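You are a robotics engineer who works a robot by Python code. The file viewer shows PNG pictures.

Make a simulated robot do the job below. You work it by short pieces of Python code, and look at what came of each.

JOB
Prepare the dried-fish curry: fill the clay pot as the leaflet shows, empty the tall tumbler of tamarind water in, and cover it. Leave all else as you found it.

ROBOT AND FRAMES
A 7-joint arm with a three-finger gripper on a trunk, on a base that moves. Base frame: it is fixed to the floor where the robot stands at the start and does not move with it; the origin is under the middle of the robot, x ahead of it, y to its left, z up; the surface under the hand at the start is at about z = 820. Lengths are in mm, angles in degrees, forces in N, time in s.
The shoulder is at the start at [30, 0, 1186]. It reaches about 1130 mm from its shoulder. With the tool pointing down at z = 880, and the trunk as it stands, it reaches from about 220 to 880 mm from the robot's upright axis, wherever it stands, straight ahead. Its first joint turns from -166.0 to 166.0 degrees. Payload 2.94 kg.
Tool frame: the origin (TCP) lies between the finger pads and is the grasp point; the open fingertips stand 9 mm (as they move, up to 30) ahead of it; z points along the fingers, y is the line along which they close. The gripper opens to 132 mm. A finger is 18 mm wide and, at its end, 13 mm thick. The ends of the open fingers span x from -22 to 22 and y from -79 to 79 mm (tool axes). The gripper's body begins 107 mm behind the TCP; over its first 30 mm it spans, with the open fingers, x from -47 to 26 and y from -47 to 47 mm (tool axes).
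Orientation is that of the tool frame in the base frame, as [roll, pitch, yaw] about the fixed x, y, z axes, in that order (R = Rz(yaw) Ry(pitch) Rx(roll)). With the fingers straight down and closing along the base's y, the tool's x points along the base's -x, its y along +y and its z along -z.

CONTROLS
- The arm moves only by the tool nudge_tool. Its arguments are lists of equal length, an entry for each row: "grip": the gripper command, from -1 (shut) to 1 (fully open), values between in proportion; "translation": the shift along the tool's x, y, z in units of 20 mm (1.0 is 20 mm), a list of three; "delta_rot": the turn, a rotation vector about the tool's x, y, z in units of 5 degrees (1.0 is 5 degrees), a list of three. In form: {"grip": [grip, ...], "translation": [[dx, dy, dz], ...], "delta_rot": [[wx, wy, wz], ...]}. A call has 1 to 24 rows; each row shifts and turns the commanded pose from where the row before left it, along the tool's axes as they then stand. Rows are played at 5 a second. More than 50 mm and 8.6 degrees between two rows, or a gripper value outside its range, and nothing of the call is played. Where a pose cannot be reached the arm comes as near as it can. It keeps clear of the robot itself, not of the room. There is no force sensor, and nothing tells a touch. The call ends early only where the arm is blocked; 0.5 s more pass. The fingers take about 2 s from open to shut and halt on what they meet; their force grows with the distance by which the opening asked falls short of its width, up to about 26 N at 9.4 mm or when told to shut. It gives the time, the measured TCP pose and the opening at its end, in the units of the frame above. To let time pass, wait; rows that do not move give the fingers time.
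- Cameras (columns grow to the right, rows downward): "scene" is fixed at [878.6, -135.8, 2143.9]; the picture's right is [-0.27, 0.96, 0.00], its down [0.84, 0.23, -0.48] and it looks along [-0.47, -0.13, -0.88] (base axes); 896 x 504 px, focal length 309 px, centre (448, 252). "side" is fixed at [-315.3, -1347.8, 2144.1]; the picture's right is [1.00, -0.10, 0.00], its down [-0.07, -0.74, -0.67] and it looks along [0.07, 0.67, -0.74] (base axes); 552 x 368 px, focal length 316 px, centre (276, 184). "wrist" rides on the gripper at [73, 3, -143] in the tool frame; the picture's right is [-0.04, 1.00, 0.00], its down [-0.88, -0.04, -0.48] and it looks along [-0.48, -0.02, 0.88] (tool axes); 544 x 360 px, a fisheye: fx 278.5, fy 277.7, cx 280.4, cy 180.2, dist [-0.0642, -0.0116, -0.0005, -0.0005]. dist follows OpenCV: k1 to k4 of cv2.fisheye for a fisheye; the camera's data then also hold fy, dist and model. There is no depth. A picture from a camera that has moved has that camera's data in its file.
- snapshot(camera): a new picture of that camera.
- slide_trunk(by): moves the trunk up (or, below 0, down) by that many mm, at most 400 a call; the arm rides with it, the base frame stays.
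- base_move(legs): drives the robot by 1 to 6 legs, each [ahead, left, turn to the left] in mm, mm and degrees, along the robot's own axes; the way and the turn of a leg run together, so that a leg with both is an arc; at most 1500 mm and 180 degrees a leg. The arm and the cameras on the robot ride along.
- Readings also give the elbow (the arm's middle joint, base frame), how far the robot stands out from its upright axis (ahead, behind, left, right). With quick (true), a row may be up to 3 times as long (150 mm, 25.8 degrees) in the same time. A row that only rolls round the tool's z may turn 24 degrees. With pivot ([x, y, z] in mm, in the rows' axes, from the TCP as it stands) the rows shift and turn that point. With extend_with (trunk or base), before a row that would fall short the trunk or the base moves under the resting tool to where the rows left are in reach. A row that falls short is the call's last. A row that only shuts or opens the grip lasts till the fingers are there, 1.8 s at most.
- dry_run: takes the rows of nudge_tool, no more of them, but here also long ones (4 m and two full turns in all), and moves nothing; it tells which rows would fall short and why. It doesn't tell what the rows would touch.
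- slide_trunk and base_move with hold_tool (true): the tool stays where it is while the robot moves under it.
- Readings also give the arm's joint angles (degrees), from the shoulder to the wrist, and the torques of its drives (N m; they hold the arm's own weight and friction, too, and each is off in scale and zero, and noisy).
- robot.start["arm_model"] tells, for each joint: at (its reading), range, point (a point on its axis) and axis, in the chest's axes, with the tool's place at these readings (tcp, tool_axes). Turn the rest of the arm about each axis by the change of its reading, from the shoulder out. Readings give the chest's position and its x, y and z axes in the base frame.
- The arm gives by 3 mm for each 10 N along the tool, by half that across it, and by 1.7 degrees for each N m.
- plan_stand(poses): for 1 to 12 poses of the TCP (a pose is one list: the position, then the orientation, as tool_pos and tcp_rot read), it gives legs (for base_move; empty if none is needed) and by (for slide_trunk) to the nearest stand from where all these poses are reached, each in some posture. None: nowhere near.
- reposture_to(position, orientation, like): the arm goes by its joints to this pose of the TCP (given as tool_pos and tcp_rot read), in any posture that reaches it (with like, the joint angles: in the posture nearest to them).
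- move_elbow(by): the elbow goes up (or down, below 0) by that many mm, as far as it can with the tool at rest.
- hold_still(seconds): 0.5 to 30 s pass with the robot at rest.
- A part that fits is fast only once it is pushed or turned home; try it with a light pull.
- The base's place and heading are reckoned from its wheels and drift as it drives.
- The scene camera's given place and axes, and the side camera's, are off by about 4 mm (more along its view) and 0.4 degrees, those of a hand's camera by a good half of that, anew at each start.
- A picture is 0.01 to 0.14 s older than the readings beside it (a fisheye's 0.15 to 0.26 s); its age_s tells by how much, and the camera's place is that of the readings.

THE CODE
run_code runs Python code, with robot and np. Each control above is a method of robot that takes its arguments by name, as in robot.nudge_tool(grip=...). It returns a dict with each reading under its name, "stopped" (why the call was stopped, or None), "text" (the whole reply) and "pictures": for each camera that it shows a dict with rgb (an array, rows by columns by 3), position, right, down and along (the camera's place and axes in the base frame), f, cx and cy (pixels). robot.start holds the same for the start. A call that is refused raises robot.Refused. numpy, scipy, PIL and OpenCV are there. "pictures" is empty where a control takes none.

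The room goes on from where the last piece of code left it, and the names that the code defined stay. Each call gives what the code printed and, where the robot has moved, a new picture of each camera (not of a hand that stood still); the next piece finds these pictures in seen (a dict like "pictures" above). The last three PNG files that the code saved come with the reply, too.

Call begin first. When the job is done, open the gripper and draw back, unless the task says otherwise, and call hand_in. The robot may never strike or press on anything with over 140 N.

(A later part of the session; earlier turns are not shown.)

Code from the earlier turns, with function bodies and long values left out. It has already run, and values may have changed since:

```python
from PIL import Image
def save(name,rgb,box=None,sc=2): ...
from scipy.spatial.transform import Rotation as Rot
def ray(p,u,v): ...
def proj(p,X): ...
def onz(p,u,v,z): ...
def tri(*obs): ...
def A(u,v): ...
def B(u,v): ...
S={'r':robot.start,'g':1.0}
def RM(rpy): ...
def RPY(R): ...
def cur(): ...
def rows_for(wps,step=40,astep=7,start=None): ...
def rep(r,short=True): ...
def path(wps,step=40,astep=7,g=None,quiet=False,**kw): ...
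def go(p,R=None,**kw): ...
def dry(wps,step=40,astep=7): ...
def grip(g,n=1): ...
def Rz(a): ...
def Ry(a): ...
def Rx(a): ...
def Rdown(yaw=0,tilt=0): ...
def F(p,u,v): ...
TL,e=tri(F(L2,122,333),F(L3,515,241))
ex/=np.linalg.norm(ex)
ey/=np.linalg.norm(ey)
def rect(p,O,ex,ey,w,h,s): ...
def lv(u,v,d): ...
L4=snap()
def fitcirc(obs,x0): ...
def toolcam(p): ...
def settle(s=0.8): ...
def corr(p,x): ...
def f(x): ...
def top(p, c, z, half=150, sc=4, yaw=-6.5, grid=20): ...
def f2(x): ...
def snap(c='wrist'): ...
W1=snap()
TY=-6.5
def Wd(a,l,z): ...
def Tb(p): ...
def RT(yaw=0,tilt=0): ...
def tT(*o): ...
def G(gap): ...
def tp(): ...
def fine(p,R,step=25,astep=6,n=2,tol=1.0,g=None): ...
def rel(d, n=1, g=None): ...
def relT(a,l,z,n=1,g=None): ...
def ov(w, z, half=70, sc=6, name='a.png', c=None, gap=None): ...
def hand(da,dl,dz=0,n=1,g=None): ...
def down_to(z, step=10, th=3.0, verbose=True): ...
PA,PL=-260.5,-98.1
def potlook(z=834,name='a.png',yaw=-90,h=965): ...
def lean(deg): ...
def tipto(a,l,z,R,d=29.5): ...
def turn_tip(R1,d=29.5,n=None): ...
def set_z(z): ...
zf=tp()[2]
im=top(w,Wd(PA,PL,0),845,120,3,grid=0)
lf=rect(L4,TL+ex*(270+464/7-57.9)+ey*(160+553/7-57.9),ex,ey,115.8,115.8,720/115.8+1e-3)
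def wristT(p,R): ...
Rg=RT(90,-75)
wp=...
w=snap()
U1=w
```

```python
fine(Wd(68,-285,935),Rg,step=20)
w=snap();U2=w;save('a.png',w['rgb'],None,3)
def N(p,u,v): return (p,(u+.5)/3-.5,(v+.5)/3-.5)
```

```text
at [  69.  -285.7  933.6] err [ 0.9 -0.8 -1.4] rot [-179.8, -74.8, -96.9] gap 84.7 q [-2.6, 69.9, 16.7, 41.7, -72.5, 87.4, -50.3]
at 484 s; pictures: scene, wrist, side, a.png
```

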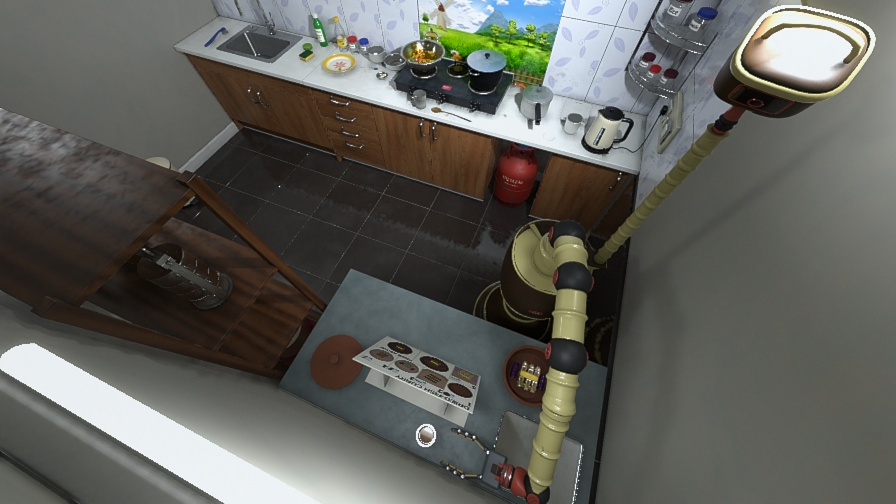

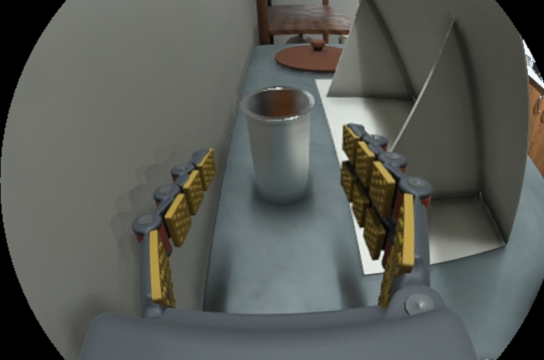

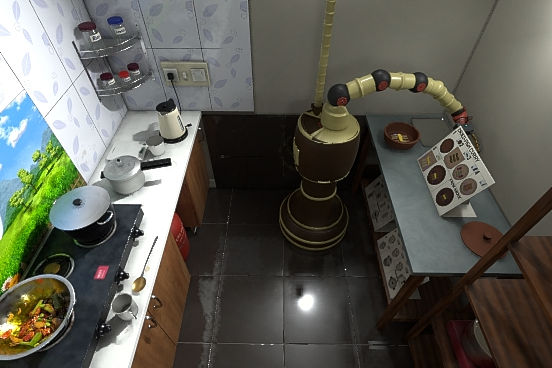

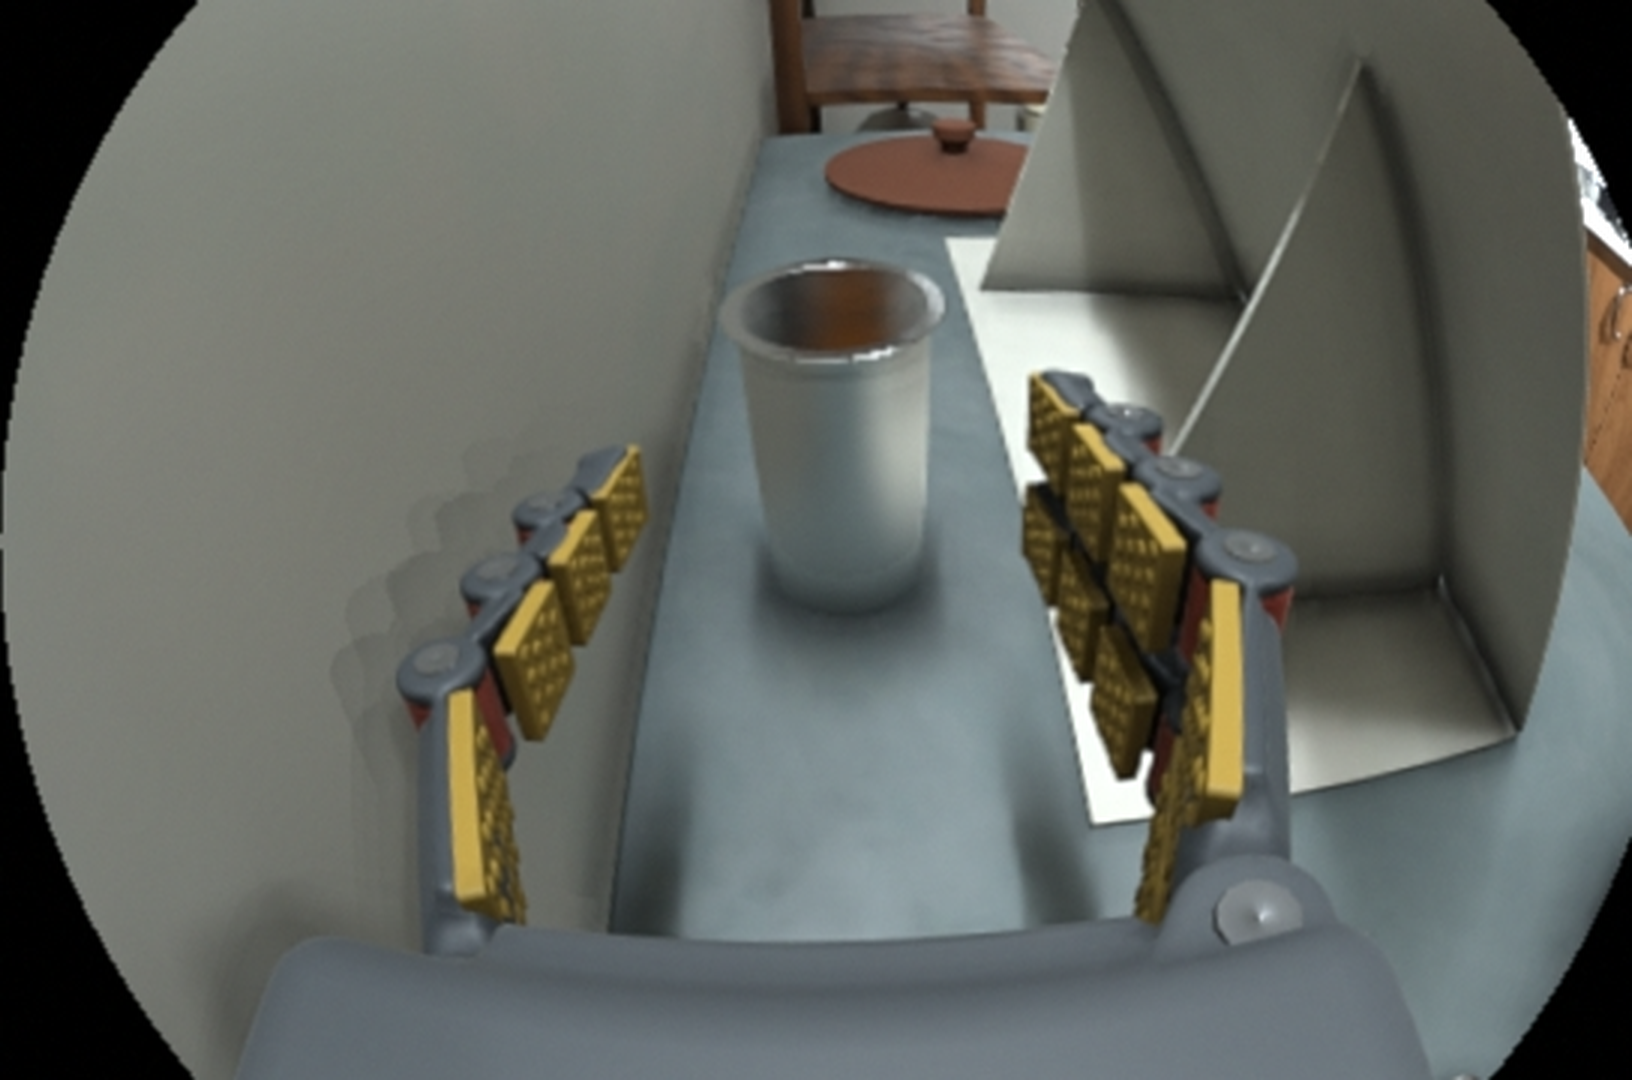

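```python
obs=[N(U2,720,316),N(U2,945,303),N(U2,835,259),N(U2,838,366),N(U1,735,222),N(U1,881,211),N(U1,808,189),N(U1,810,246),F(W1,662,240),F(W1,767,232),F(W1,714,252),F(W1,714,218)]
x,e=fitcirc(obs,[930,-200,929,32]);print(Tb(x[:3]),x[3],e);TU=Tb(x[:3]);TUR=x[3]
print('base near',Tb(onz(*N(U2,845,611),822)),Tb(onz(*N(U1,820,437),822)))
# body width at mid height
for (u,v) in [(755,460),(928,455),(742,360),(931,350),(770,560),(921,550)]:
    o,d=ray(*N(U2,u,v));o=Tb(o);d=Rz(-TY)@d;t=(TU[1]-o[1])/d[1];print(o+d*t)
print('knob',tT(N(U2,954,127),N(U1,925,114),F(W1,820,179)),Tb([790.2,-643.6,866.3]))
```

```text
[  68.2 -388.1  927.6] 34.583199688365475 4.959006063665541
base near [  68.4 -363.5  822. ] [  68.6 -362.8  822. ]
[  96.2 -388.1  871.6]
[  38.5 -388.1  870.7]
[  96.2 -388.1  910.9]
[  38.4 -388.1  911.6]
[  95.8 -388.1  824.4]
[  39.8 -388.1  826.5]
knob (array([ -22.2, -779.6,  879.2]), [1.6, 1.3, 1.3]) [ -14.7 -840.7  866.3]
at 484 s; pictures: none, as the robot has not moved
```

```python
fine(Wd(68,-315,884),Rg,step=12)
fine(Wd(68,-385,879),Rg,step=10)
w=snap();U3=w;save('a.png',w['rgb'],None,3);print(S['r']['joint torques'])
```

```text
at [  67.  -316.3  884.6] err [-1.1 -1.2  0.6] rot [179.9, -75.0, -96.1] gap 84.7 q [-0.5, 74.6, 16.8, 39.5, -74.3, 84.9, -48.5]
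at [  67.8 -385.3  878.3] err [-0.3 -0.3 -0.7] rot [179.6, -74.8, -96.3] gap 84.7 q [4.5, 74.7, 17.0, 39.8, -77.3, 81.5, -48.9]
[0.01, -41.22, -22.59, -11.17, -1.55, 1.51, 0.26]
at 491 s; pictures: scene, wrist, side, a.png
```

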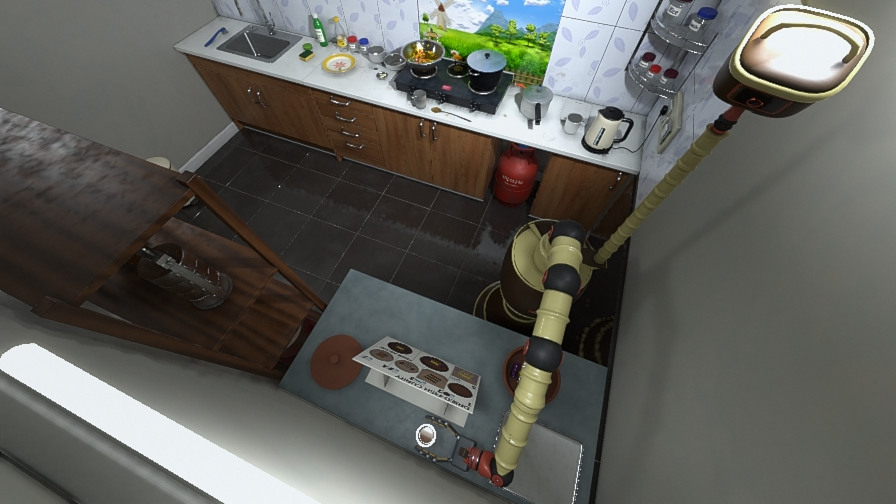

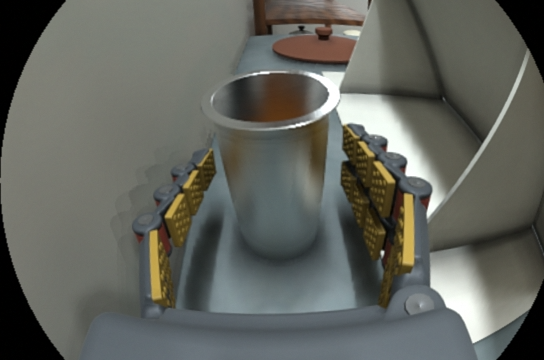

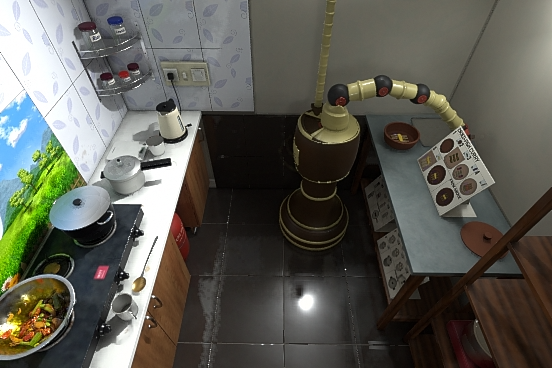

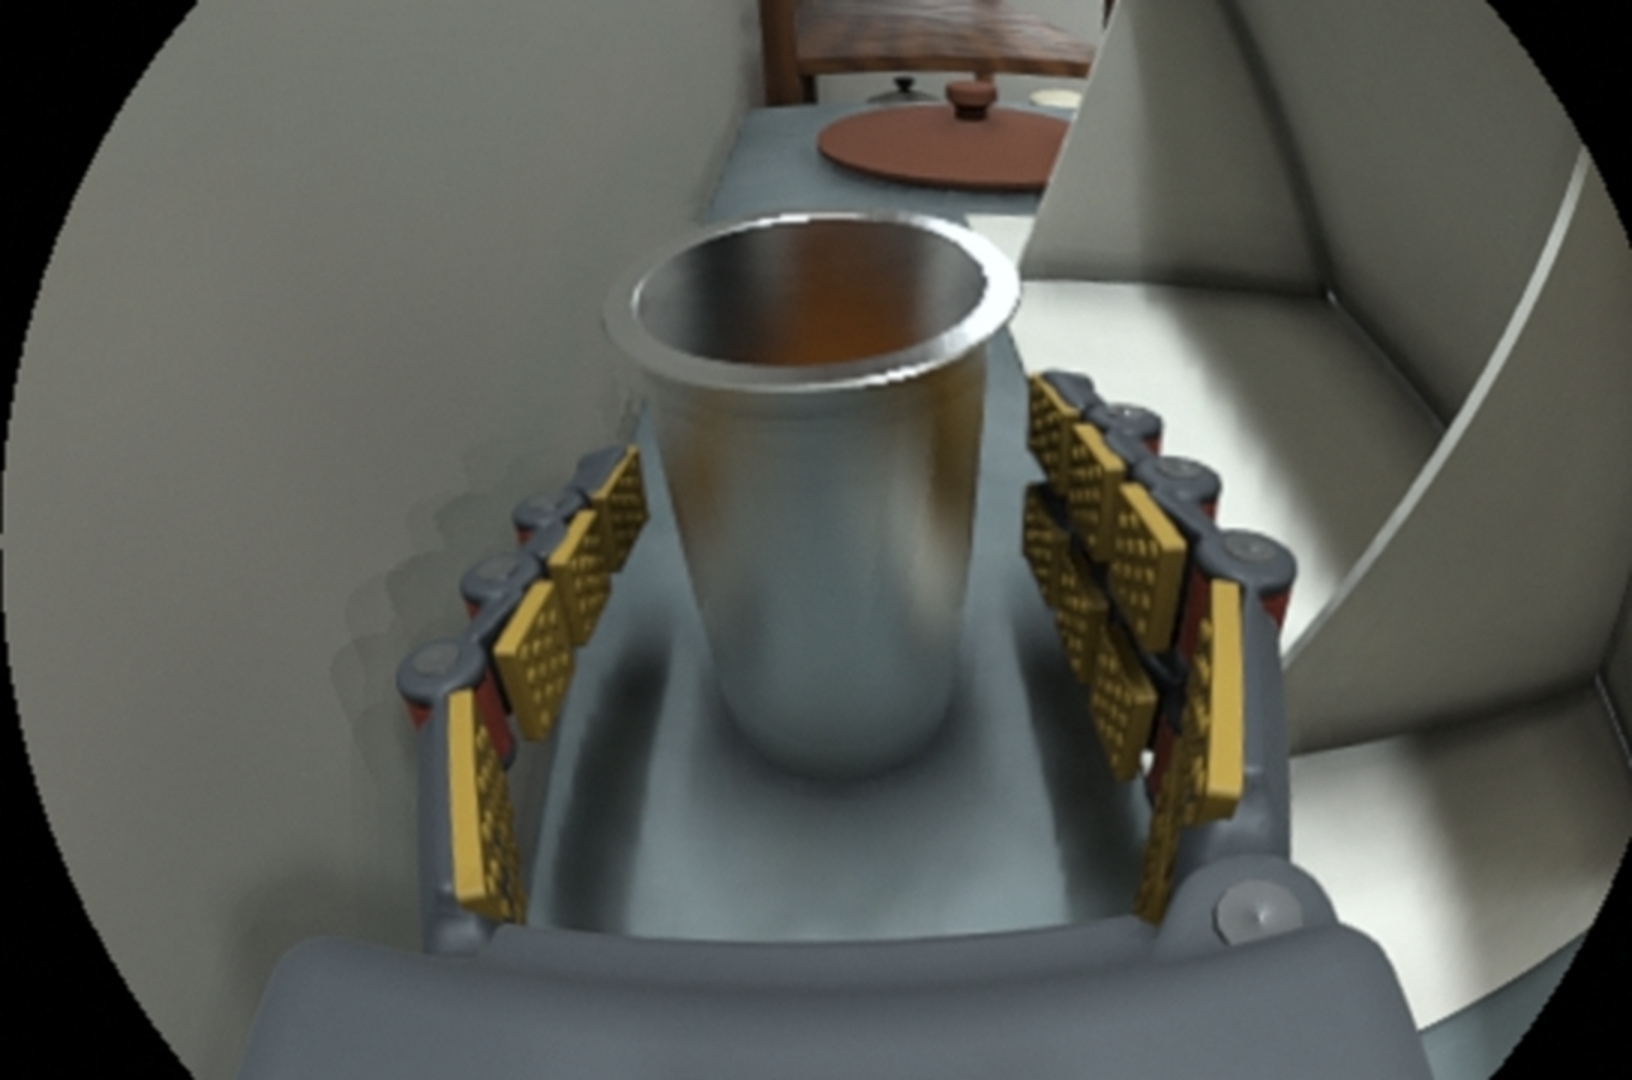

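```python
obs=[N(U2,720,316),N(U2,945,303),N(U2,835,259),N(U2,838,366),N(U3,603,318),N(U3,1021,290),N(U3,820,212),N(U3,820,393),N(U3,700,374),N(U3,950,362),N(U3,700,237),N(U3,940,222)]
x,e=fitcirc(obs,[930,-200,929,32]);print(Tb(x[:3]),x[3],e);TU=Tb(x[:3]);TUR=x[3]
grip(G(66));grip(G(55));grip(-1);settle(.6)
GP,GR=cur();print(Tb(GP),S['r']['finger_gap'],S['r']['joint torques'])
rel([0,0,25],5);settle(.6);print(tp(),S['r']['finger_gap'],S['r']['joint torques'])
w=snap();U4=w;save('a.png',w['rgb'],None,3)
```

```text
[  67.5 -397.6  923.1] 35.3366632134291 1.610405417903678
t 491.5 pos [923.8, -200.4, 878.2] rot [179.4, -74.9, -96.1] gap 66.0 q [4.5, 74.8, 17.0, 39.8, -77.3, 81.5, -48.9] stop None
t 492.5 pos [923.1, -199.4, 878.9] rot [179.1, -74.9, -95.8] gap 54.9 q [4.5, 74.8, 16.9, 39.7, -77.3, 81.6, -49.0] stop None
t 493.7 pos [923.5, -199.7, 878.6] rot [178.9, -74.9, -95.6] gap 53.6 q [4.5, 75.1, 16.7, 39.5, -77.2, 81.6, -49.2] stop None
[  67.6 -384.6  878.6] 53.6 [0.13, -41.16, -23.23, -12.16, -1.68, 1.21, 0.31]
[  69.2 -384.5  903.5] 53.6 [0.07, -42.07, -25.08, -12.18, -1.92, 2.0, 0.25]
at 496 s; pictures: scene, wrist, side, a.png
```

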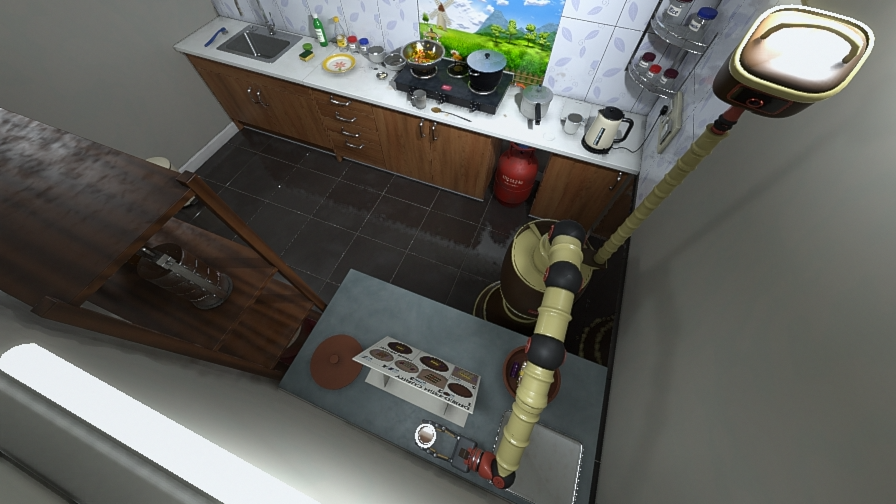

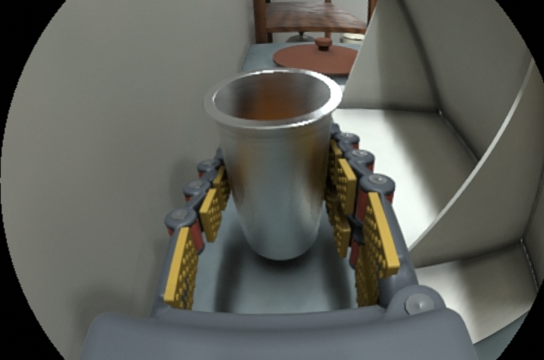

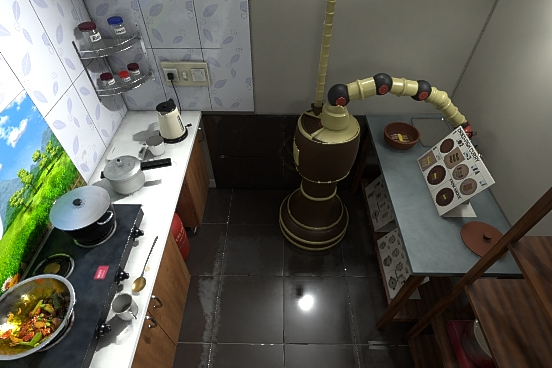

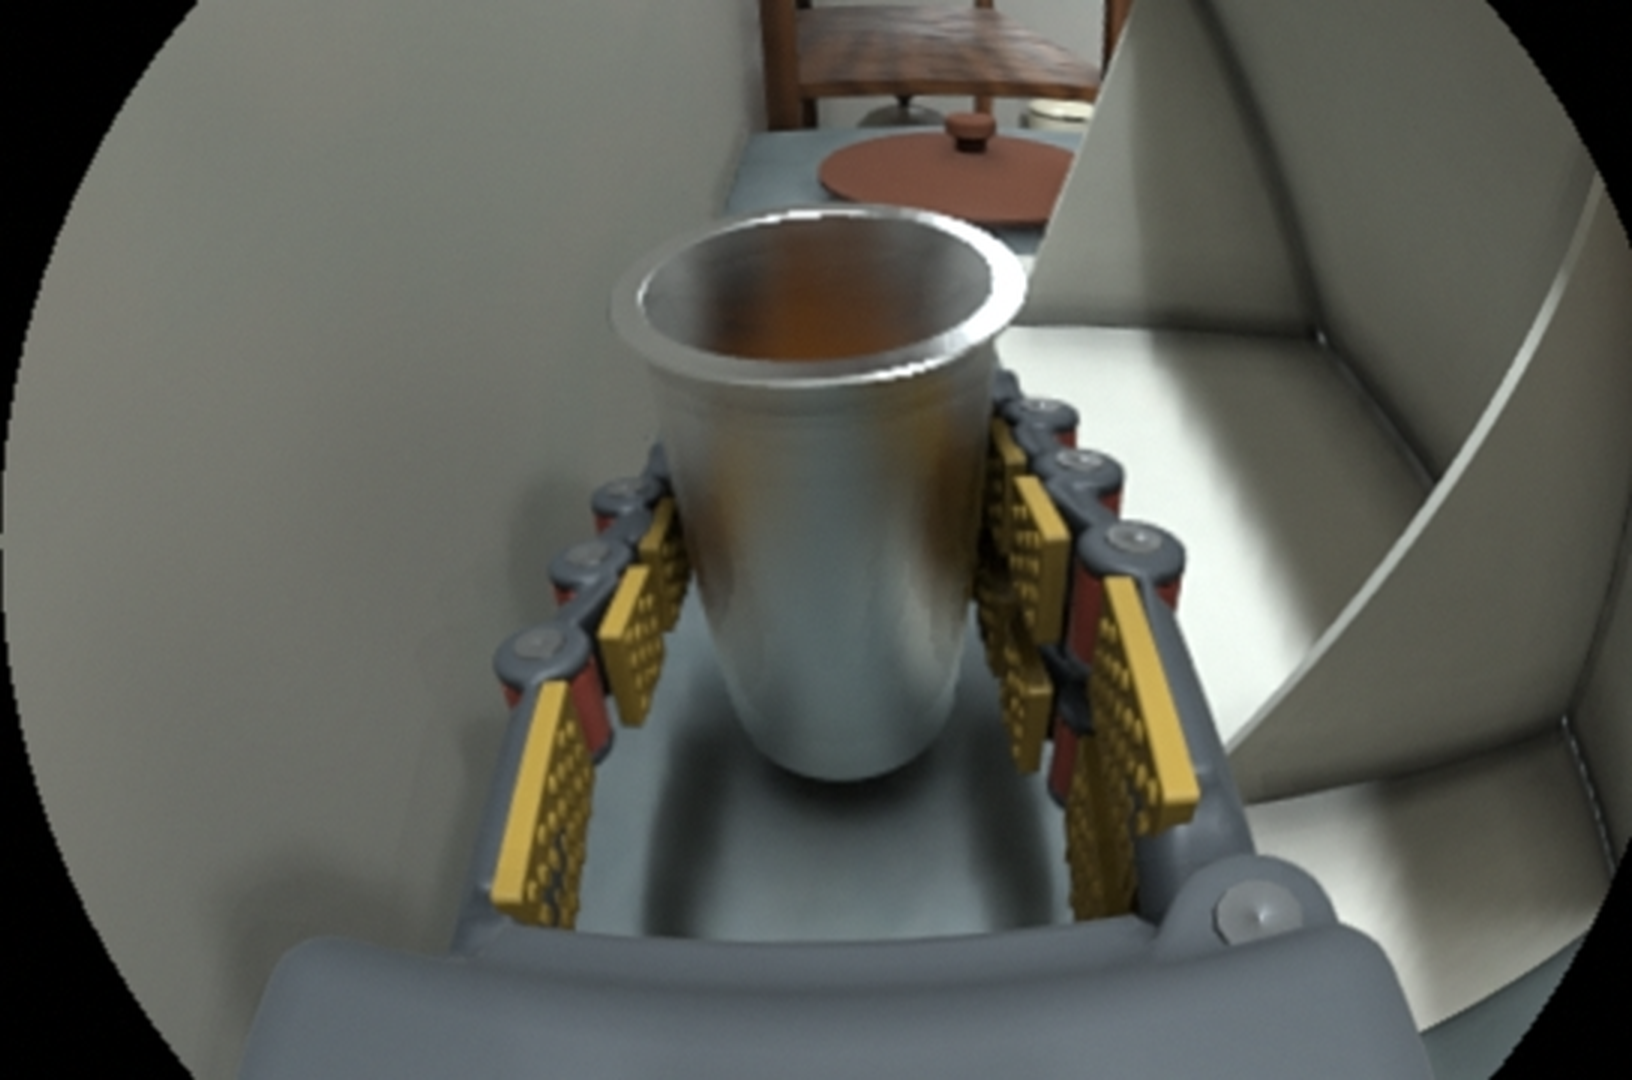

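```python
ct=GR.T@(Wd(68,-392,925.5)-GP);ut=GR.T@np.array([0,0,1.]);print(ct,ut*100)
e1=np.array([0,1.,0]);e1-=ut*(ut@e1);e1/=np.linalg.norm(e1);e2=np.cross(ut,e1)
ang=np.radians(np.arange(0,360,10))
pts=[]
for h,r in [(0,35),(15,30),(35,30),(55,30),(80,29),(106,29)]:
    pts+=[ct-ut*h+r*(np.cos(t)*e1+np.sin(t)*e2) for t in ang]
for z in np.arange(-110,31,10):
    pts+=[[x,48,z] for x in(-24,0,24)]+[[x,-48,z] for x in(-11,11)]
for z in np.arange(-300,-106,12):
    pts+=[[x,y,z] for x in(-50,-25,0,25,50) for y in(-55,55)]+[[x,y,z] for x in(-50,50) for y in(-28,0,28)]
pts+=[[x,y,z] for x in(60,100) for y in(-30,0,30) for z in(-180,-150,-125)]
pts=np.array(pts,float)
PC=Wd(PA,PL,0)
def clear(p,R):
    Q=p+pts@R.T;r=np.hypot(Q[:,0]-PC[0],Q[:,1]-PC[1]);z=Q[:,2]
    dw=np.hypot(np.maximum(np.abs(r-102)-7,0),np.maximum(z-900,0))
    df=np.where(r<97,z-862,z-833)
    return min(dw.min(),df.min())
PSI=-55
Rp0=Rz(PSI+90)@Rg
LIP=Wd(PA-28,PL-5,0)
def pour_pose(phi,lz):
    R=Rp0@Rz(phi);u=R@ut
    Rd=Rp0@Rz(max(phi,20));ud=Rd@ut;dn=np.array([0,0,-1.]);d=dn-ud*(ud@dn);d/=np.linalg.norm(d);d=Rd.T@d
    lip=ct+34.5*d
    return LIP+[0,0,lz]-R@lip,R,np.degrees(np.arccos(u[2]))
SCH=[(0,1022),(15,1018),(30,1006),(45,990),(60,972),(75,955),(90,944),(105,938),(120,938),(135,940),(145,942)]
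for phi,lz in SCH:
    p,R,th=pour_pose(phi,lz);u=Rz(-TY)@R@ut;print(phi,round(th),'dir',round(np.degrees(np.arctan2(u[1],u[0]))),Tb(p),'wrist',wristT(p,R),'clear',round(clear(p,R)))
p0,R0,_=pour_pose(0,1022)
WP=[(Wd(66,-300,925),Rg),(Wd(55,-185,975),Rg),(Wd(-60,-135,985),Rz(25)@Rg),(p0,R0)]
for p,R in WP:print(Tb(p),wristT(p,R))
dry(WP+[pour_pose(*s)[:2] for s in SCH[1:]]);
```

```text
[47.2 -0.2 -5.1] [ 96.5   0.5 -26. ]
0 0 dir -166 [-265.4  -76.3  975.2] wrist [-413.9  135.7 1044.6] clear 53
15 15 dir -147 [-254.8  -72.2  981.4] wrist [-403.3  139.9 1050.7] clear 44
30 29 dir -149 [-246.7  -69.6  981.9] wrist [-395.2  142.5 1051.3] clear 41
45 44 dir -151 [-241.5  -69.   980.1] wrist [-390.   143.1 1049.5] clear 37
60 58 dir -154 [-239.4  -70.6  976.9] wrist [-387.9  141.5 1046.3] clear 34
75 72 dir -156 [-240.6  -74.2  974.5] wrist [-389.1  137.9 1043.9] clear 34
90 86 dir -160 [-245.   -79.3  976.9] wrist [-393.5  132.8 1046.3] clear 45
105 100 dir -164 [-252.4  -85.2  982.2] wrist [-400.9  126.9 1051.6] clear 50
120 114 dir -169 [-262.3  -91.1  990.9] wrist [-410.8  120.9 1060.2] clear 53
135 127 dir -177 [-273.8  -95.9  998.5] wrist [-422.3  116.1 1067.9] clear 60
145 134 dir 175 [-281.7  -97.7 1002.6] wrist [-430.1  114.4 1071.9] clear 66
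[  66. -300.  925.] [ 66.  -41.1 994.4]
[  55. -185.  975.] [  55.    73.9 1044.4]
[ -60. -135.  985.] [-169.4   99.6 1054.4]
[-265.4  -76.3  975.2] [-413.9  135.7 1044.6]
every row is in reach
at 496 s; pictures: scene, wrist, side
```

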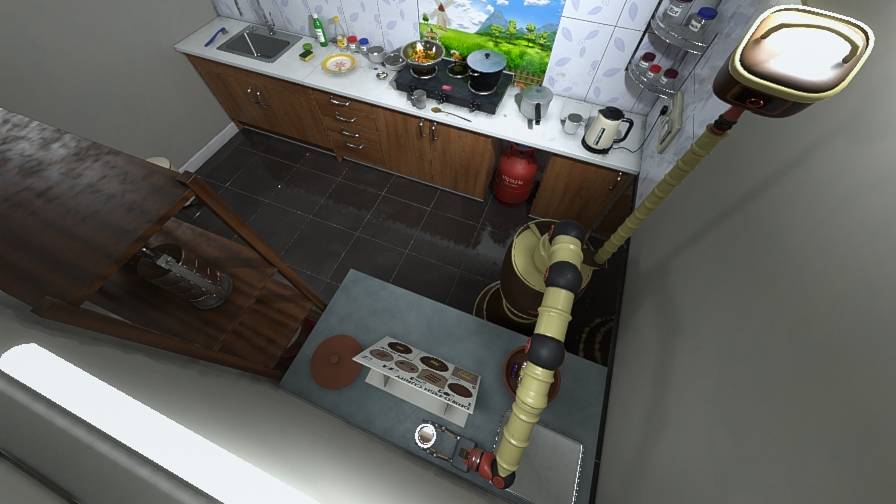

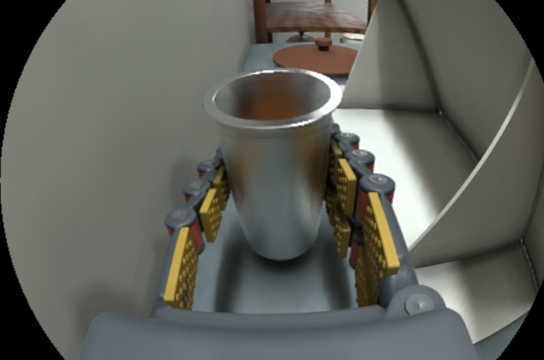

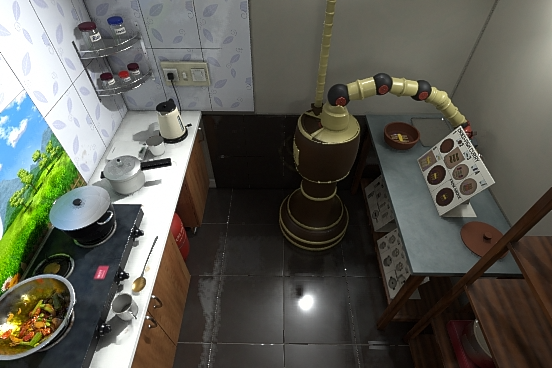

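```python
PSI=-45;Rp0=Rz(PSI+90)@Rg;LIP=Wd(PA-27,PL-8,0)
SCH=[(0,1012),(15,1008),(30,996),(45,980),(60,963),(75,947),(90,934),(105,926),(120,924),(135,925),(145,927)]
for phi,lz in SCH:
    p,R,th=pour_pose(phi,lz);print(phi,round(th),Tb(p),'wrist',wristT(p,R),'clear',round(clear(p,R)))
def play(poses,start=None):
    p,R=start or cur();T=[];W=[]
    for p1,R1 in poses:
        T.append((R.T@(p1-p)/20).tolist());W.append((Rot.from_matrix(R.T@R1).as_rotvec(degrees=True)/5).tolist());p,R=p1,R1
    for i in range(0,len(T),24):
        r=robot.nudge_tool(grip=[S['g']]*len(T[i:i+24]),translation=T[i:i+24],delta_rot=W[i:i+24]);S['r']=r
        if r['stopped']:print(r['text']);break
    return r
def smooth(p1,R1,n=24):
    p,R=cur();rv=Rot.from_matrix(R.T@R1).as_rotvec()
    ss=(1-np.cos(np.pi*np.arange(1,n+1)/n))/2
    r=play([(p+(p1-p)*s,R@Rot.from_rotvec(rv*s).as_matrix()) for s in ss]);print(tp(),r['finger_gap'],r['joint angles'],r['stopped']);return r
p0,R0,_=pour_pose(*SCH[0])
dry([(Wd(60,-185,965),Rg),(p0,R0)]+[pour_pose(*s)[:2] for s in SCH[1:]])
smooth(Wd(60,-185,965),Rg)
smooth(Wd(-90,-135,975),Rz(25)@Rg)
smooth(p0,R0)
settle();w=snap();save('a.png',w['rgb'],None,2);print(S['r']['text'])
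```

```text
0 0 [-269.4  -75.7  965.2] wrist [-452.5  107.3 1034.6] clear 44
15 15 [-259.7  -69.8  971.4] wrist [-442.7  113.2 1040.7] clear 36
30 29 [-252.2  -65.9  971.9] wrist [-435.2  117.2 1041.3] clear 32
45 44 [-247.2  -64.3  970.1] wrist [-430.2  118.7 1039.5] clear 28
60 58 [-244.8  -65.6  967.9] wrist [-427.9  117.5 1037.3] clear 26
75 72 [-245.3  -69.3  966.5] wrist [-428.4  113.8 1035.9] clear 27
90 86 [-248.8  -75.1  966.9] wrist [-431.9  108.  1036.3] clear 35
105 100 [-255.1  -82.2  970.2] wrist [-438.1  100.8 1039.6] clear 38
120 114 [-263.7  -89.8  976.9] wrist [-446.8   93.3 1046.2] clear 42
135 127 [-274.3  -96.5  983.5] wrist [-457.3   86.6 1052.9] clear 47
145 134 [-281.7  -99.6  987.6] wrist [-464.7   83.5 1056.9] clear 53
every row is in reach
[  58.4 -184.7  964.9] 53.6 [-10.0, 69.2, 14.7, 41.8, -68.1, 93.9, -50.8] None
[ -89.8 -135.   975.7] 53.6 [-19.7, 33.9, 37.5, 83.2, -82.5, 76.9, -25.9] None
[-271.9  -76.7  965.7] 53.6 [-38.6, 16.5, 50.8, 107.6, -88.2, 75.4, -5.2] None
t: 513.1
tool_pos: [621.3, 144.5, 965.6]
tcp_rot: [179.0, -75.3, -51.1]
finger_gap: 53.6
joint angles: [-38.6, 16.5, 50.8, 107.6, -88.2, 75.4, -5.2]
joint torques: [0.73, -22.08, -15.49, -2.79, -0.06, 3.04, 0.3]
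elbow: [399.6, 296.3, 1443.2]
trunk travel left (down, up): [-245.0, 295.0]
robot x, y, heading: [144.6, 118.8, 0.2]
stands out: [528.0, 287.0, 292.0, 270.0]
chest position: [149.6, 121.4, 1180.4]
chest axes: [[1.0, -0.0012, -0.0036], [0.0012, 1.0, -0.0027], [0.0036, 0.0027, 1.0]]
at 513 s; pictures: scene, wrist, side, a.png
```

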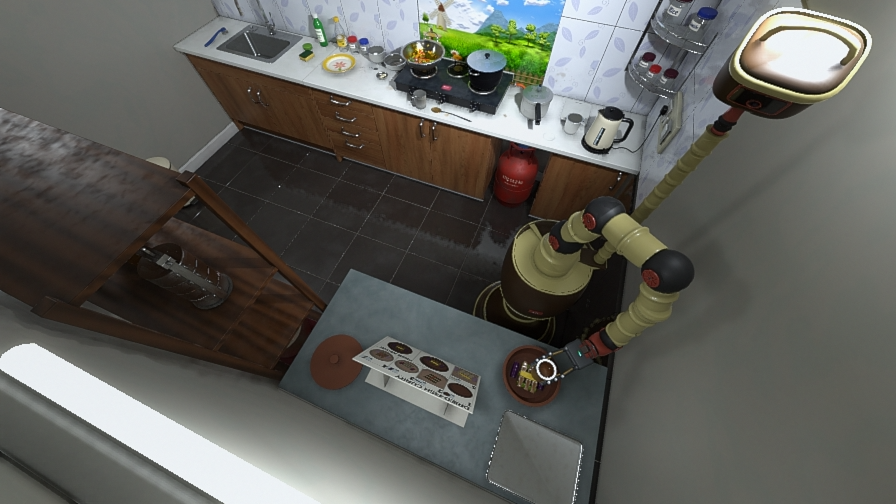

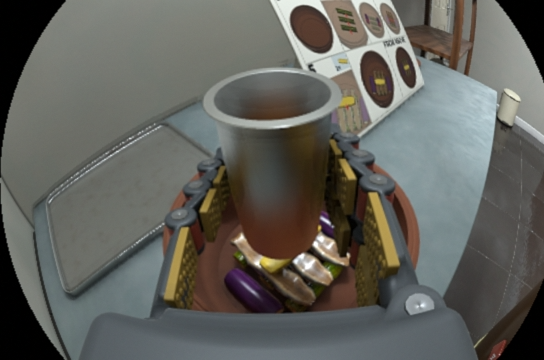

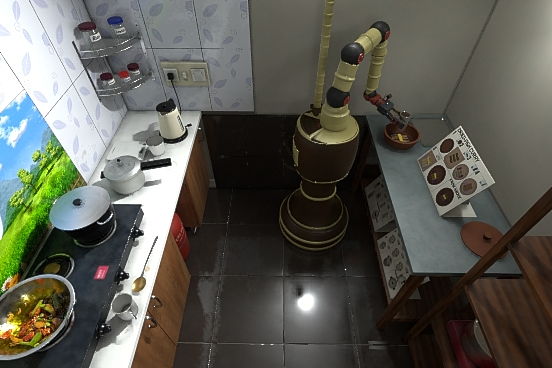

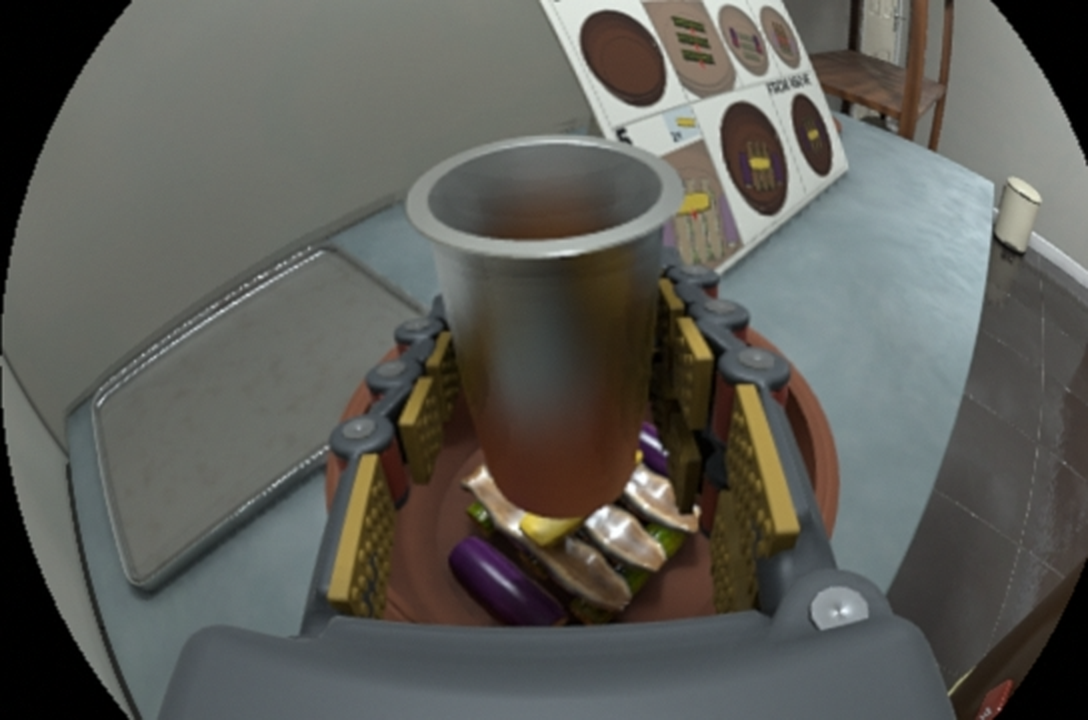

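```python
def pp(phi): return pour_pose(phi,np.interp(phi,[s[0] for s in SCH],[s[1] for s in SCH]))[:2]
def tilt(a,b,n):
    r=play([pp(x) for x in np.linspace(a,b,n+1)[1:]]);print(b,tp(),r['finger_gap'],r['joint angles'],r['joint torques'],r['stopped'])
tilt(0,40,20);a=snap()['rgb']
tilt(40,56,16);b=snap()['rgb']
save('a.png',np.hstack([a,b]),None,1.5)
save('b.png',snap('scene')['rgb'],(470,310,610,430),6)
```

```text
40 [-246.9  -63.6  968.7] 53.6 [-37.5, 12.7, 56.2, 101.2, -89.0, 74.9, 30.0] [0.37, -21.34, -17.24, -4.45, -0.32, 2.91, 0.28] None
56 [-244.8  -64.8  967.8] 53.6 [-37.1, 11.2, 58.7, 98.8, -88.4, 74.8, 44.8] [0.13, -22.5, -16.92, -4.33, -0.45, 2.85, 0.35] None
at 523 s; pictures: scene, wrist, side, a.png, b.png
```

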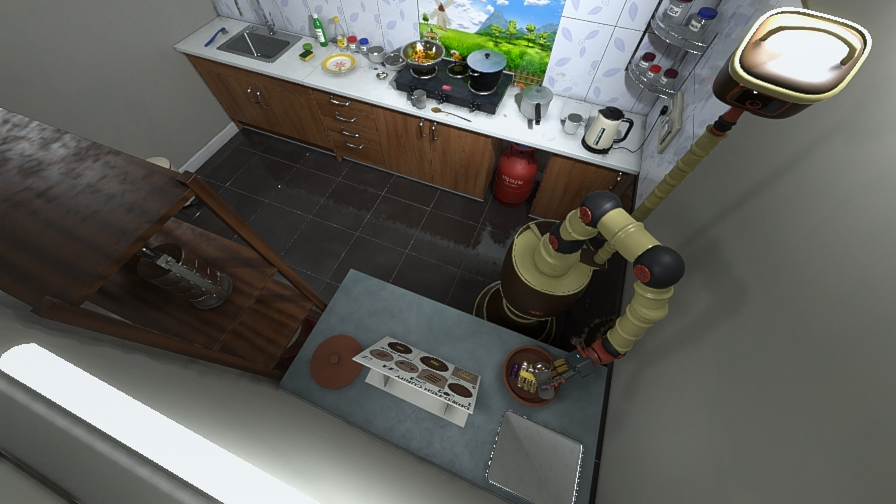

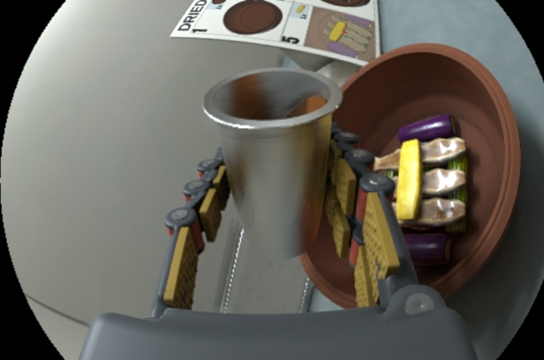

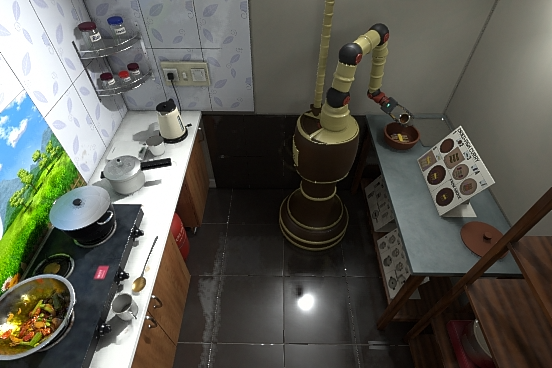

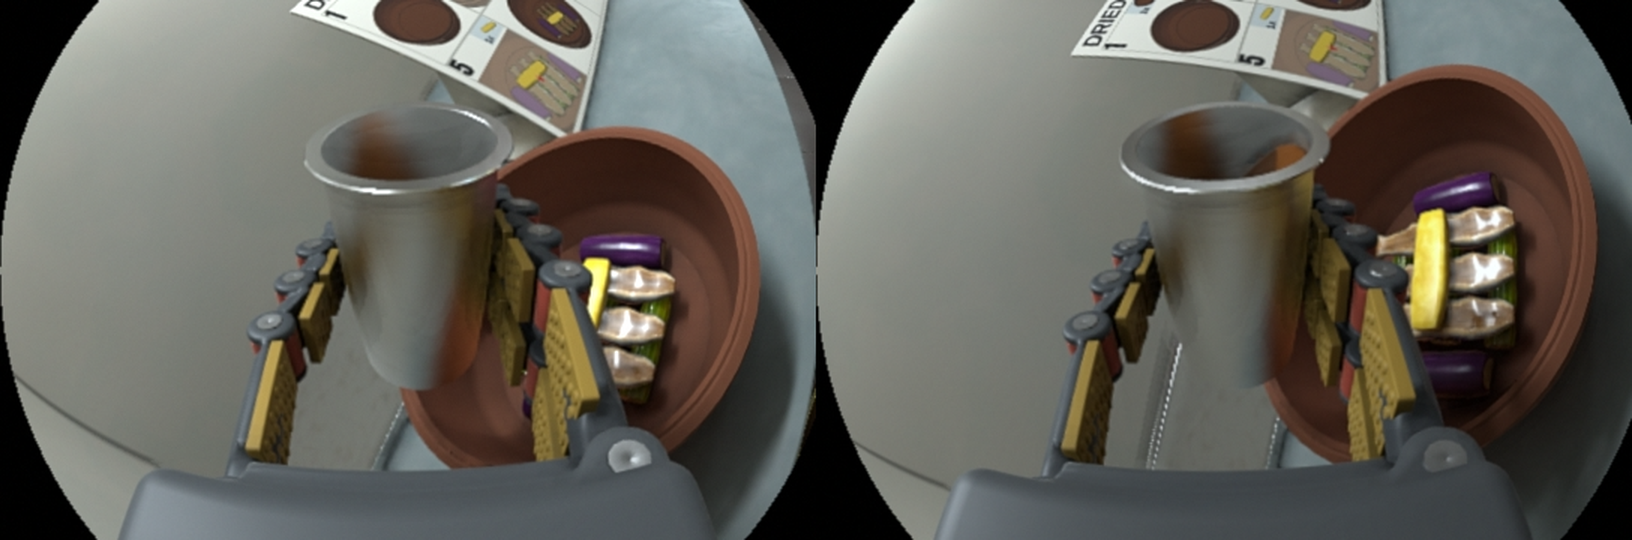

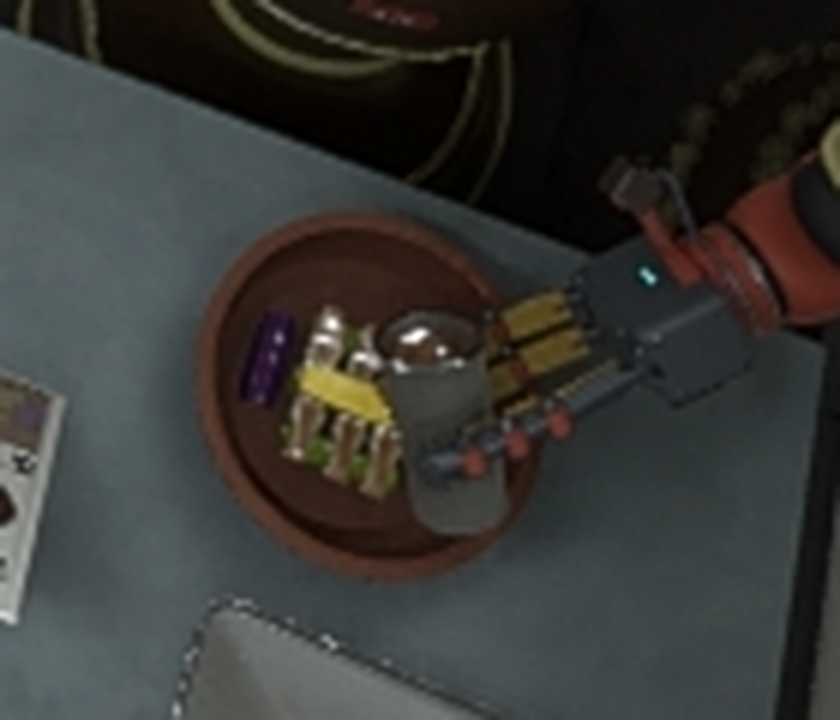

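```python
tilt(56,66,12);a=snap()['rgb']
tilt(66,76,14);b=snap()['rgb']
save('a.png',np.hstack([a,b]),None,1.5)
save('b.png',snap('scene')['rgb'],(470,310,610,430),6)
```

```text
66 [-244.9  -65.   968.8] 53.6 [-37.0, 10.2, 60.5, 97.6, -88.0, 75.1, 54.0] [-0.3, -21.36, -17.76, -4.65, -0.4, 2.98, 0.29] None
76 [-245.9  -70.3  965.5] 53.6 [-36.7, 8.7, 63.0, 96.9, -89.1, 75.1, 64.4] [0.36, -20.83, -17.34, -5.06, -0.46, 2.86, 0.39] None
at 532 s; pictures: scene, wrist, side, a.png, b.png
```

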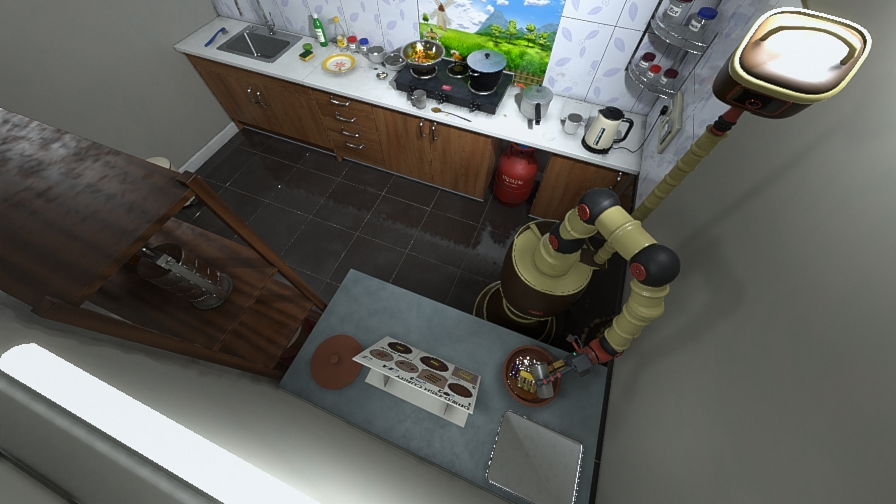

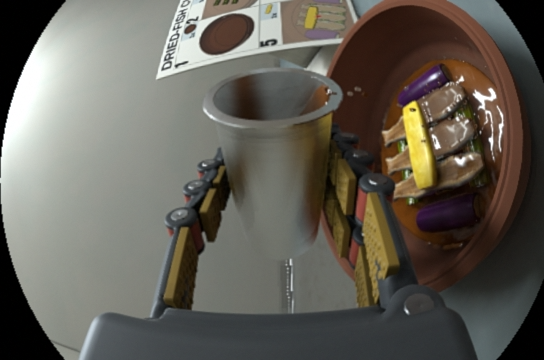

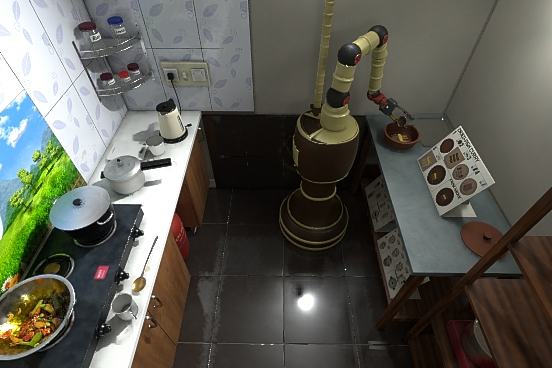

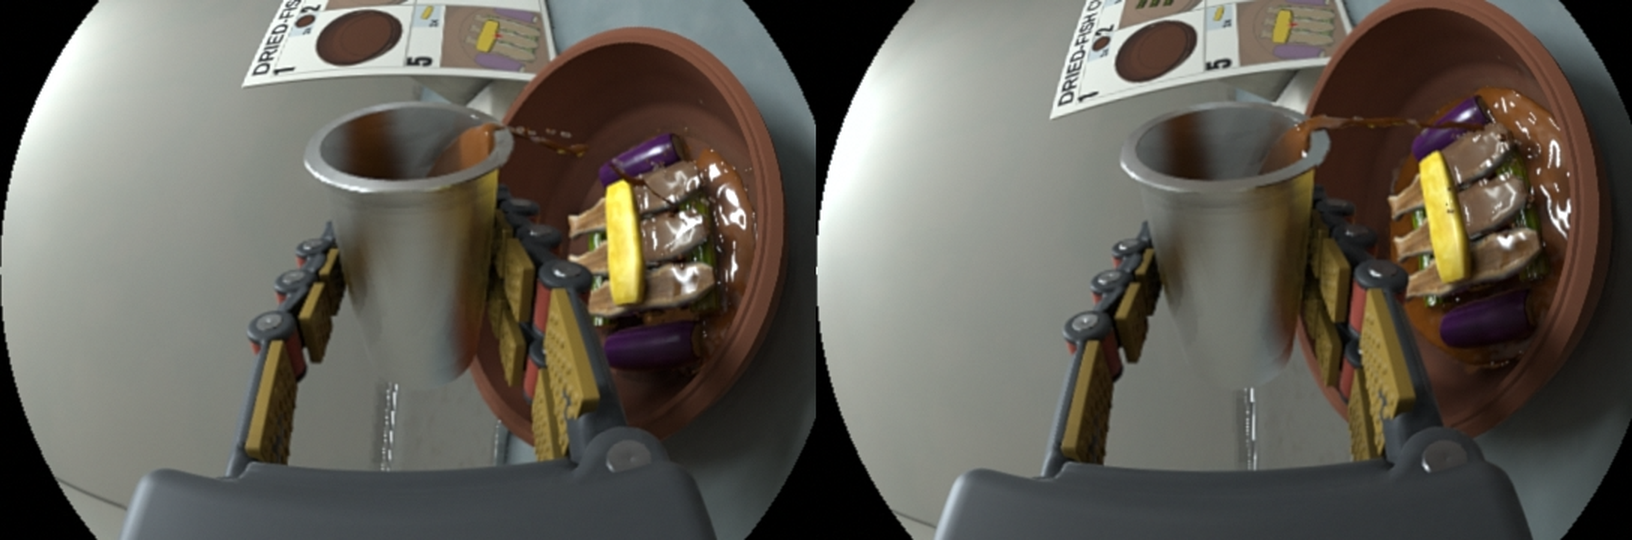

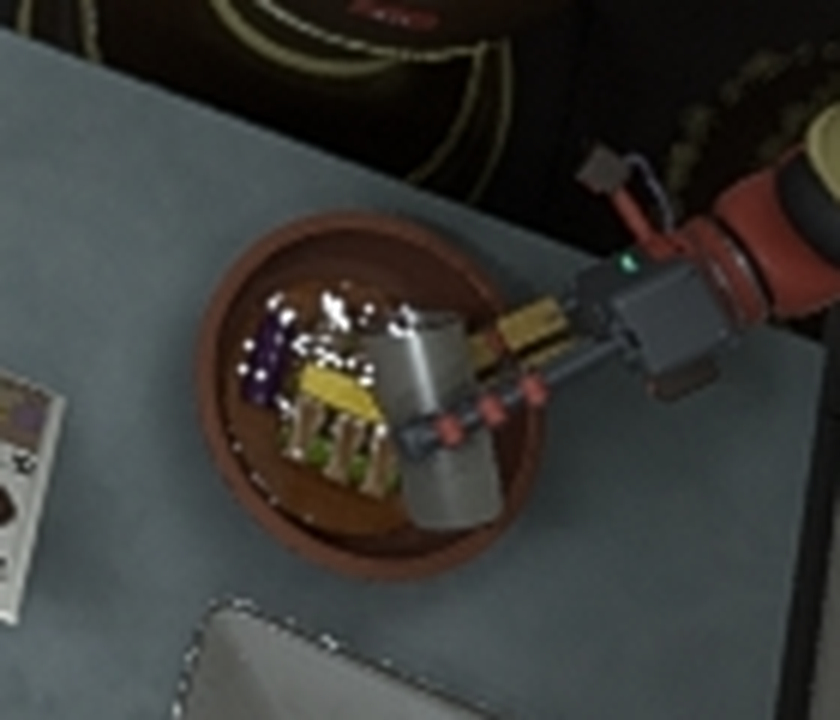

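```python
LIP=Wd(PA-35,PL-6,0)
tilt(76,92,22);a=snap()['rgb']
tilt(92,140,24);settle(4);b=snap()['rgb']
save('a.png',np.hstack([a,b]),None,1.5)
save('b.png',snap('scene')['rgb'],(470,310,610,430),6)
```

```text
92 [-256.2  -74.7  967.8] 53.6 [-37.2, 5.1, 66.2, 96.7, -88.3, 74.7, 79.7] [0.55, -19.93, -17.08, -4.46, -0.38, 2.44, 0.31] None
140 [-287.4  -96.8  985.1] 53.6 [-38.3, -7.5, 76.1, 96.9, -86.5, 75.6, 125.4] [-0.36, -16.01, -17.66, -5.75, -0.5, 2.51, 0.42] None
at 551 s; pictures: scene, wrist, side, a.png, b.png
```

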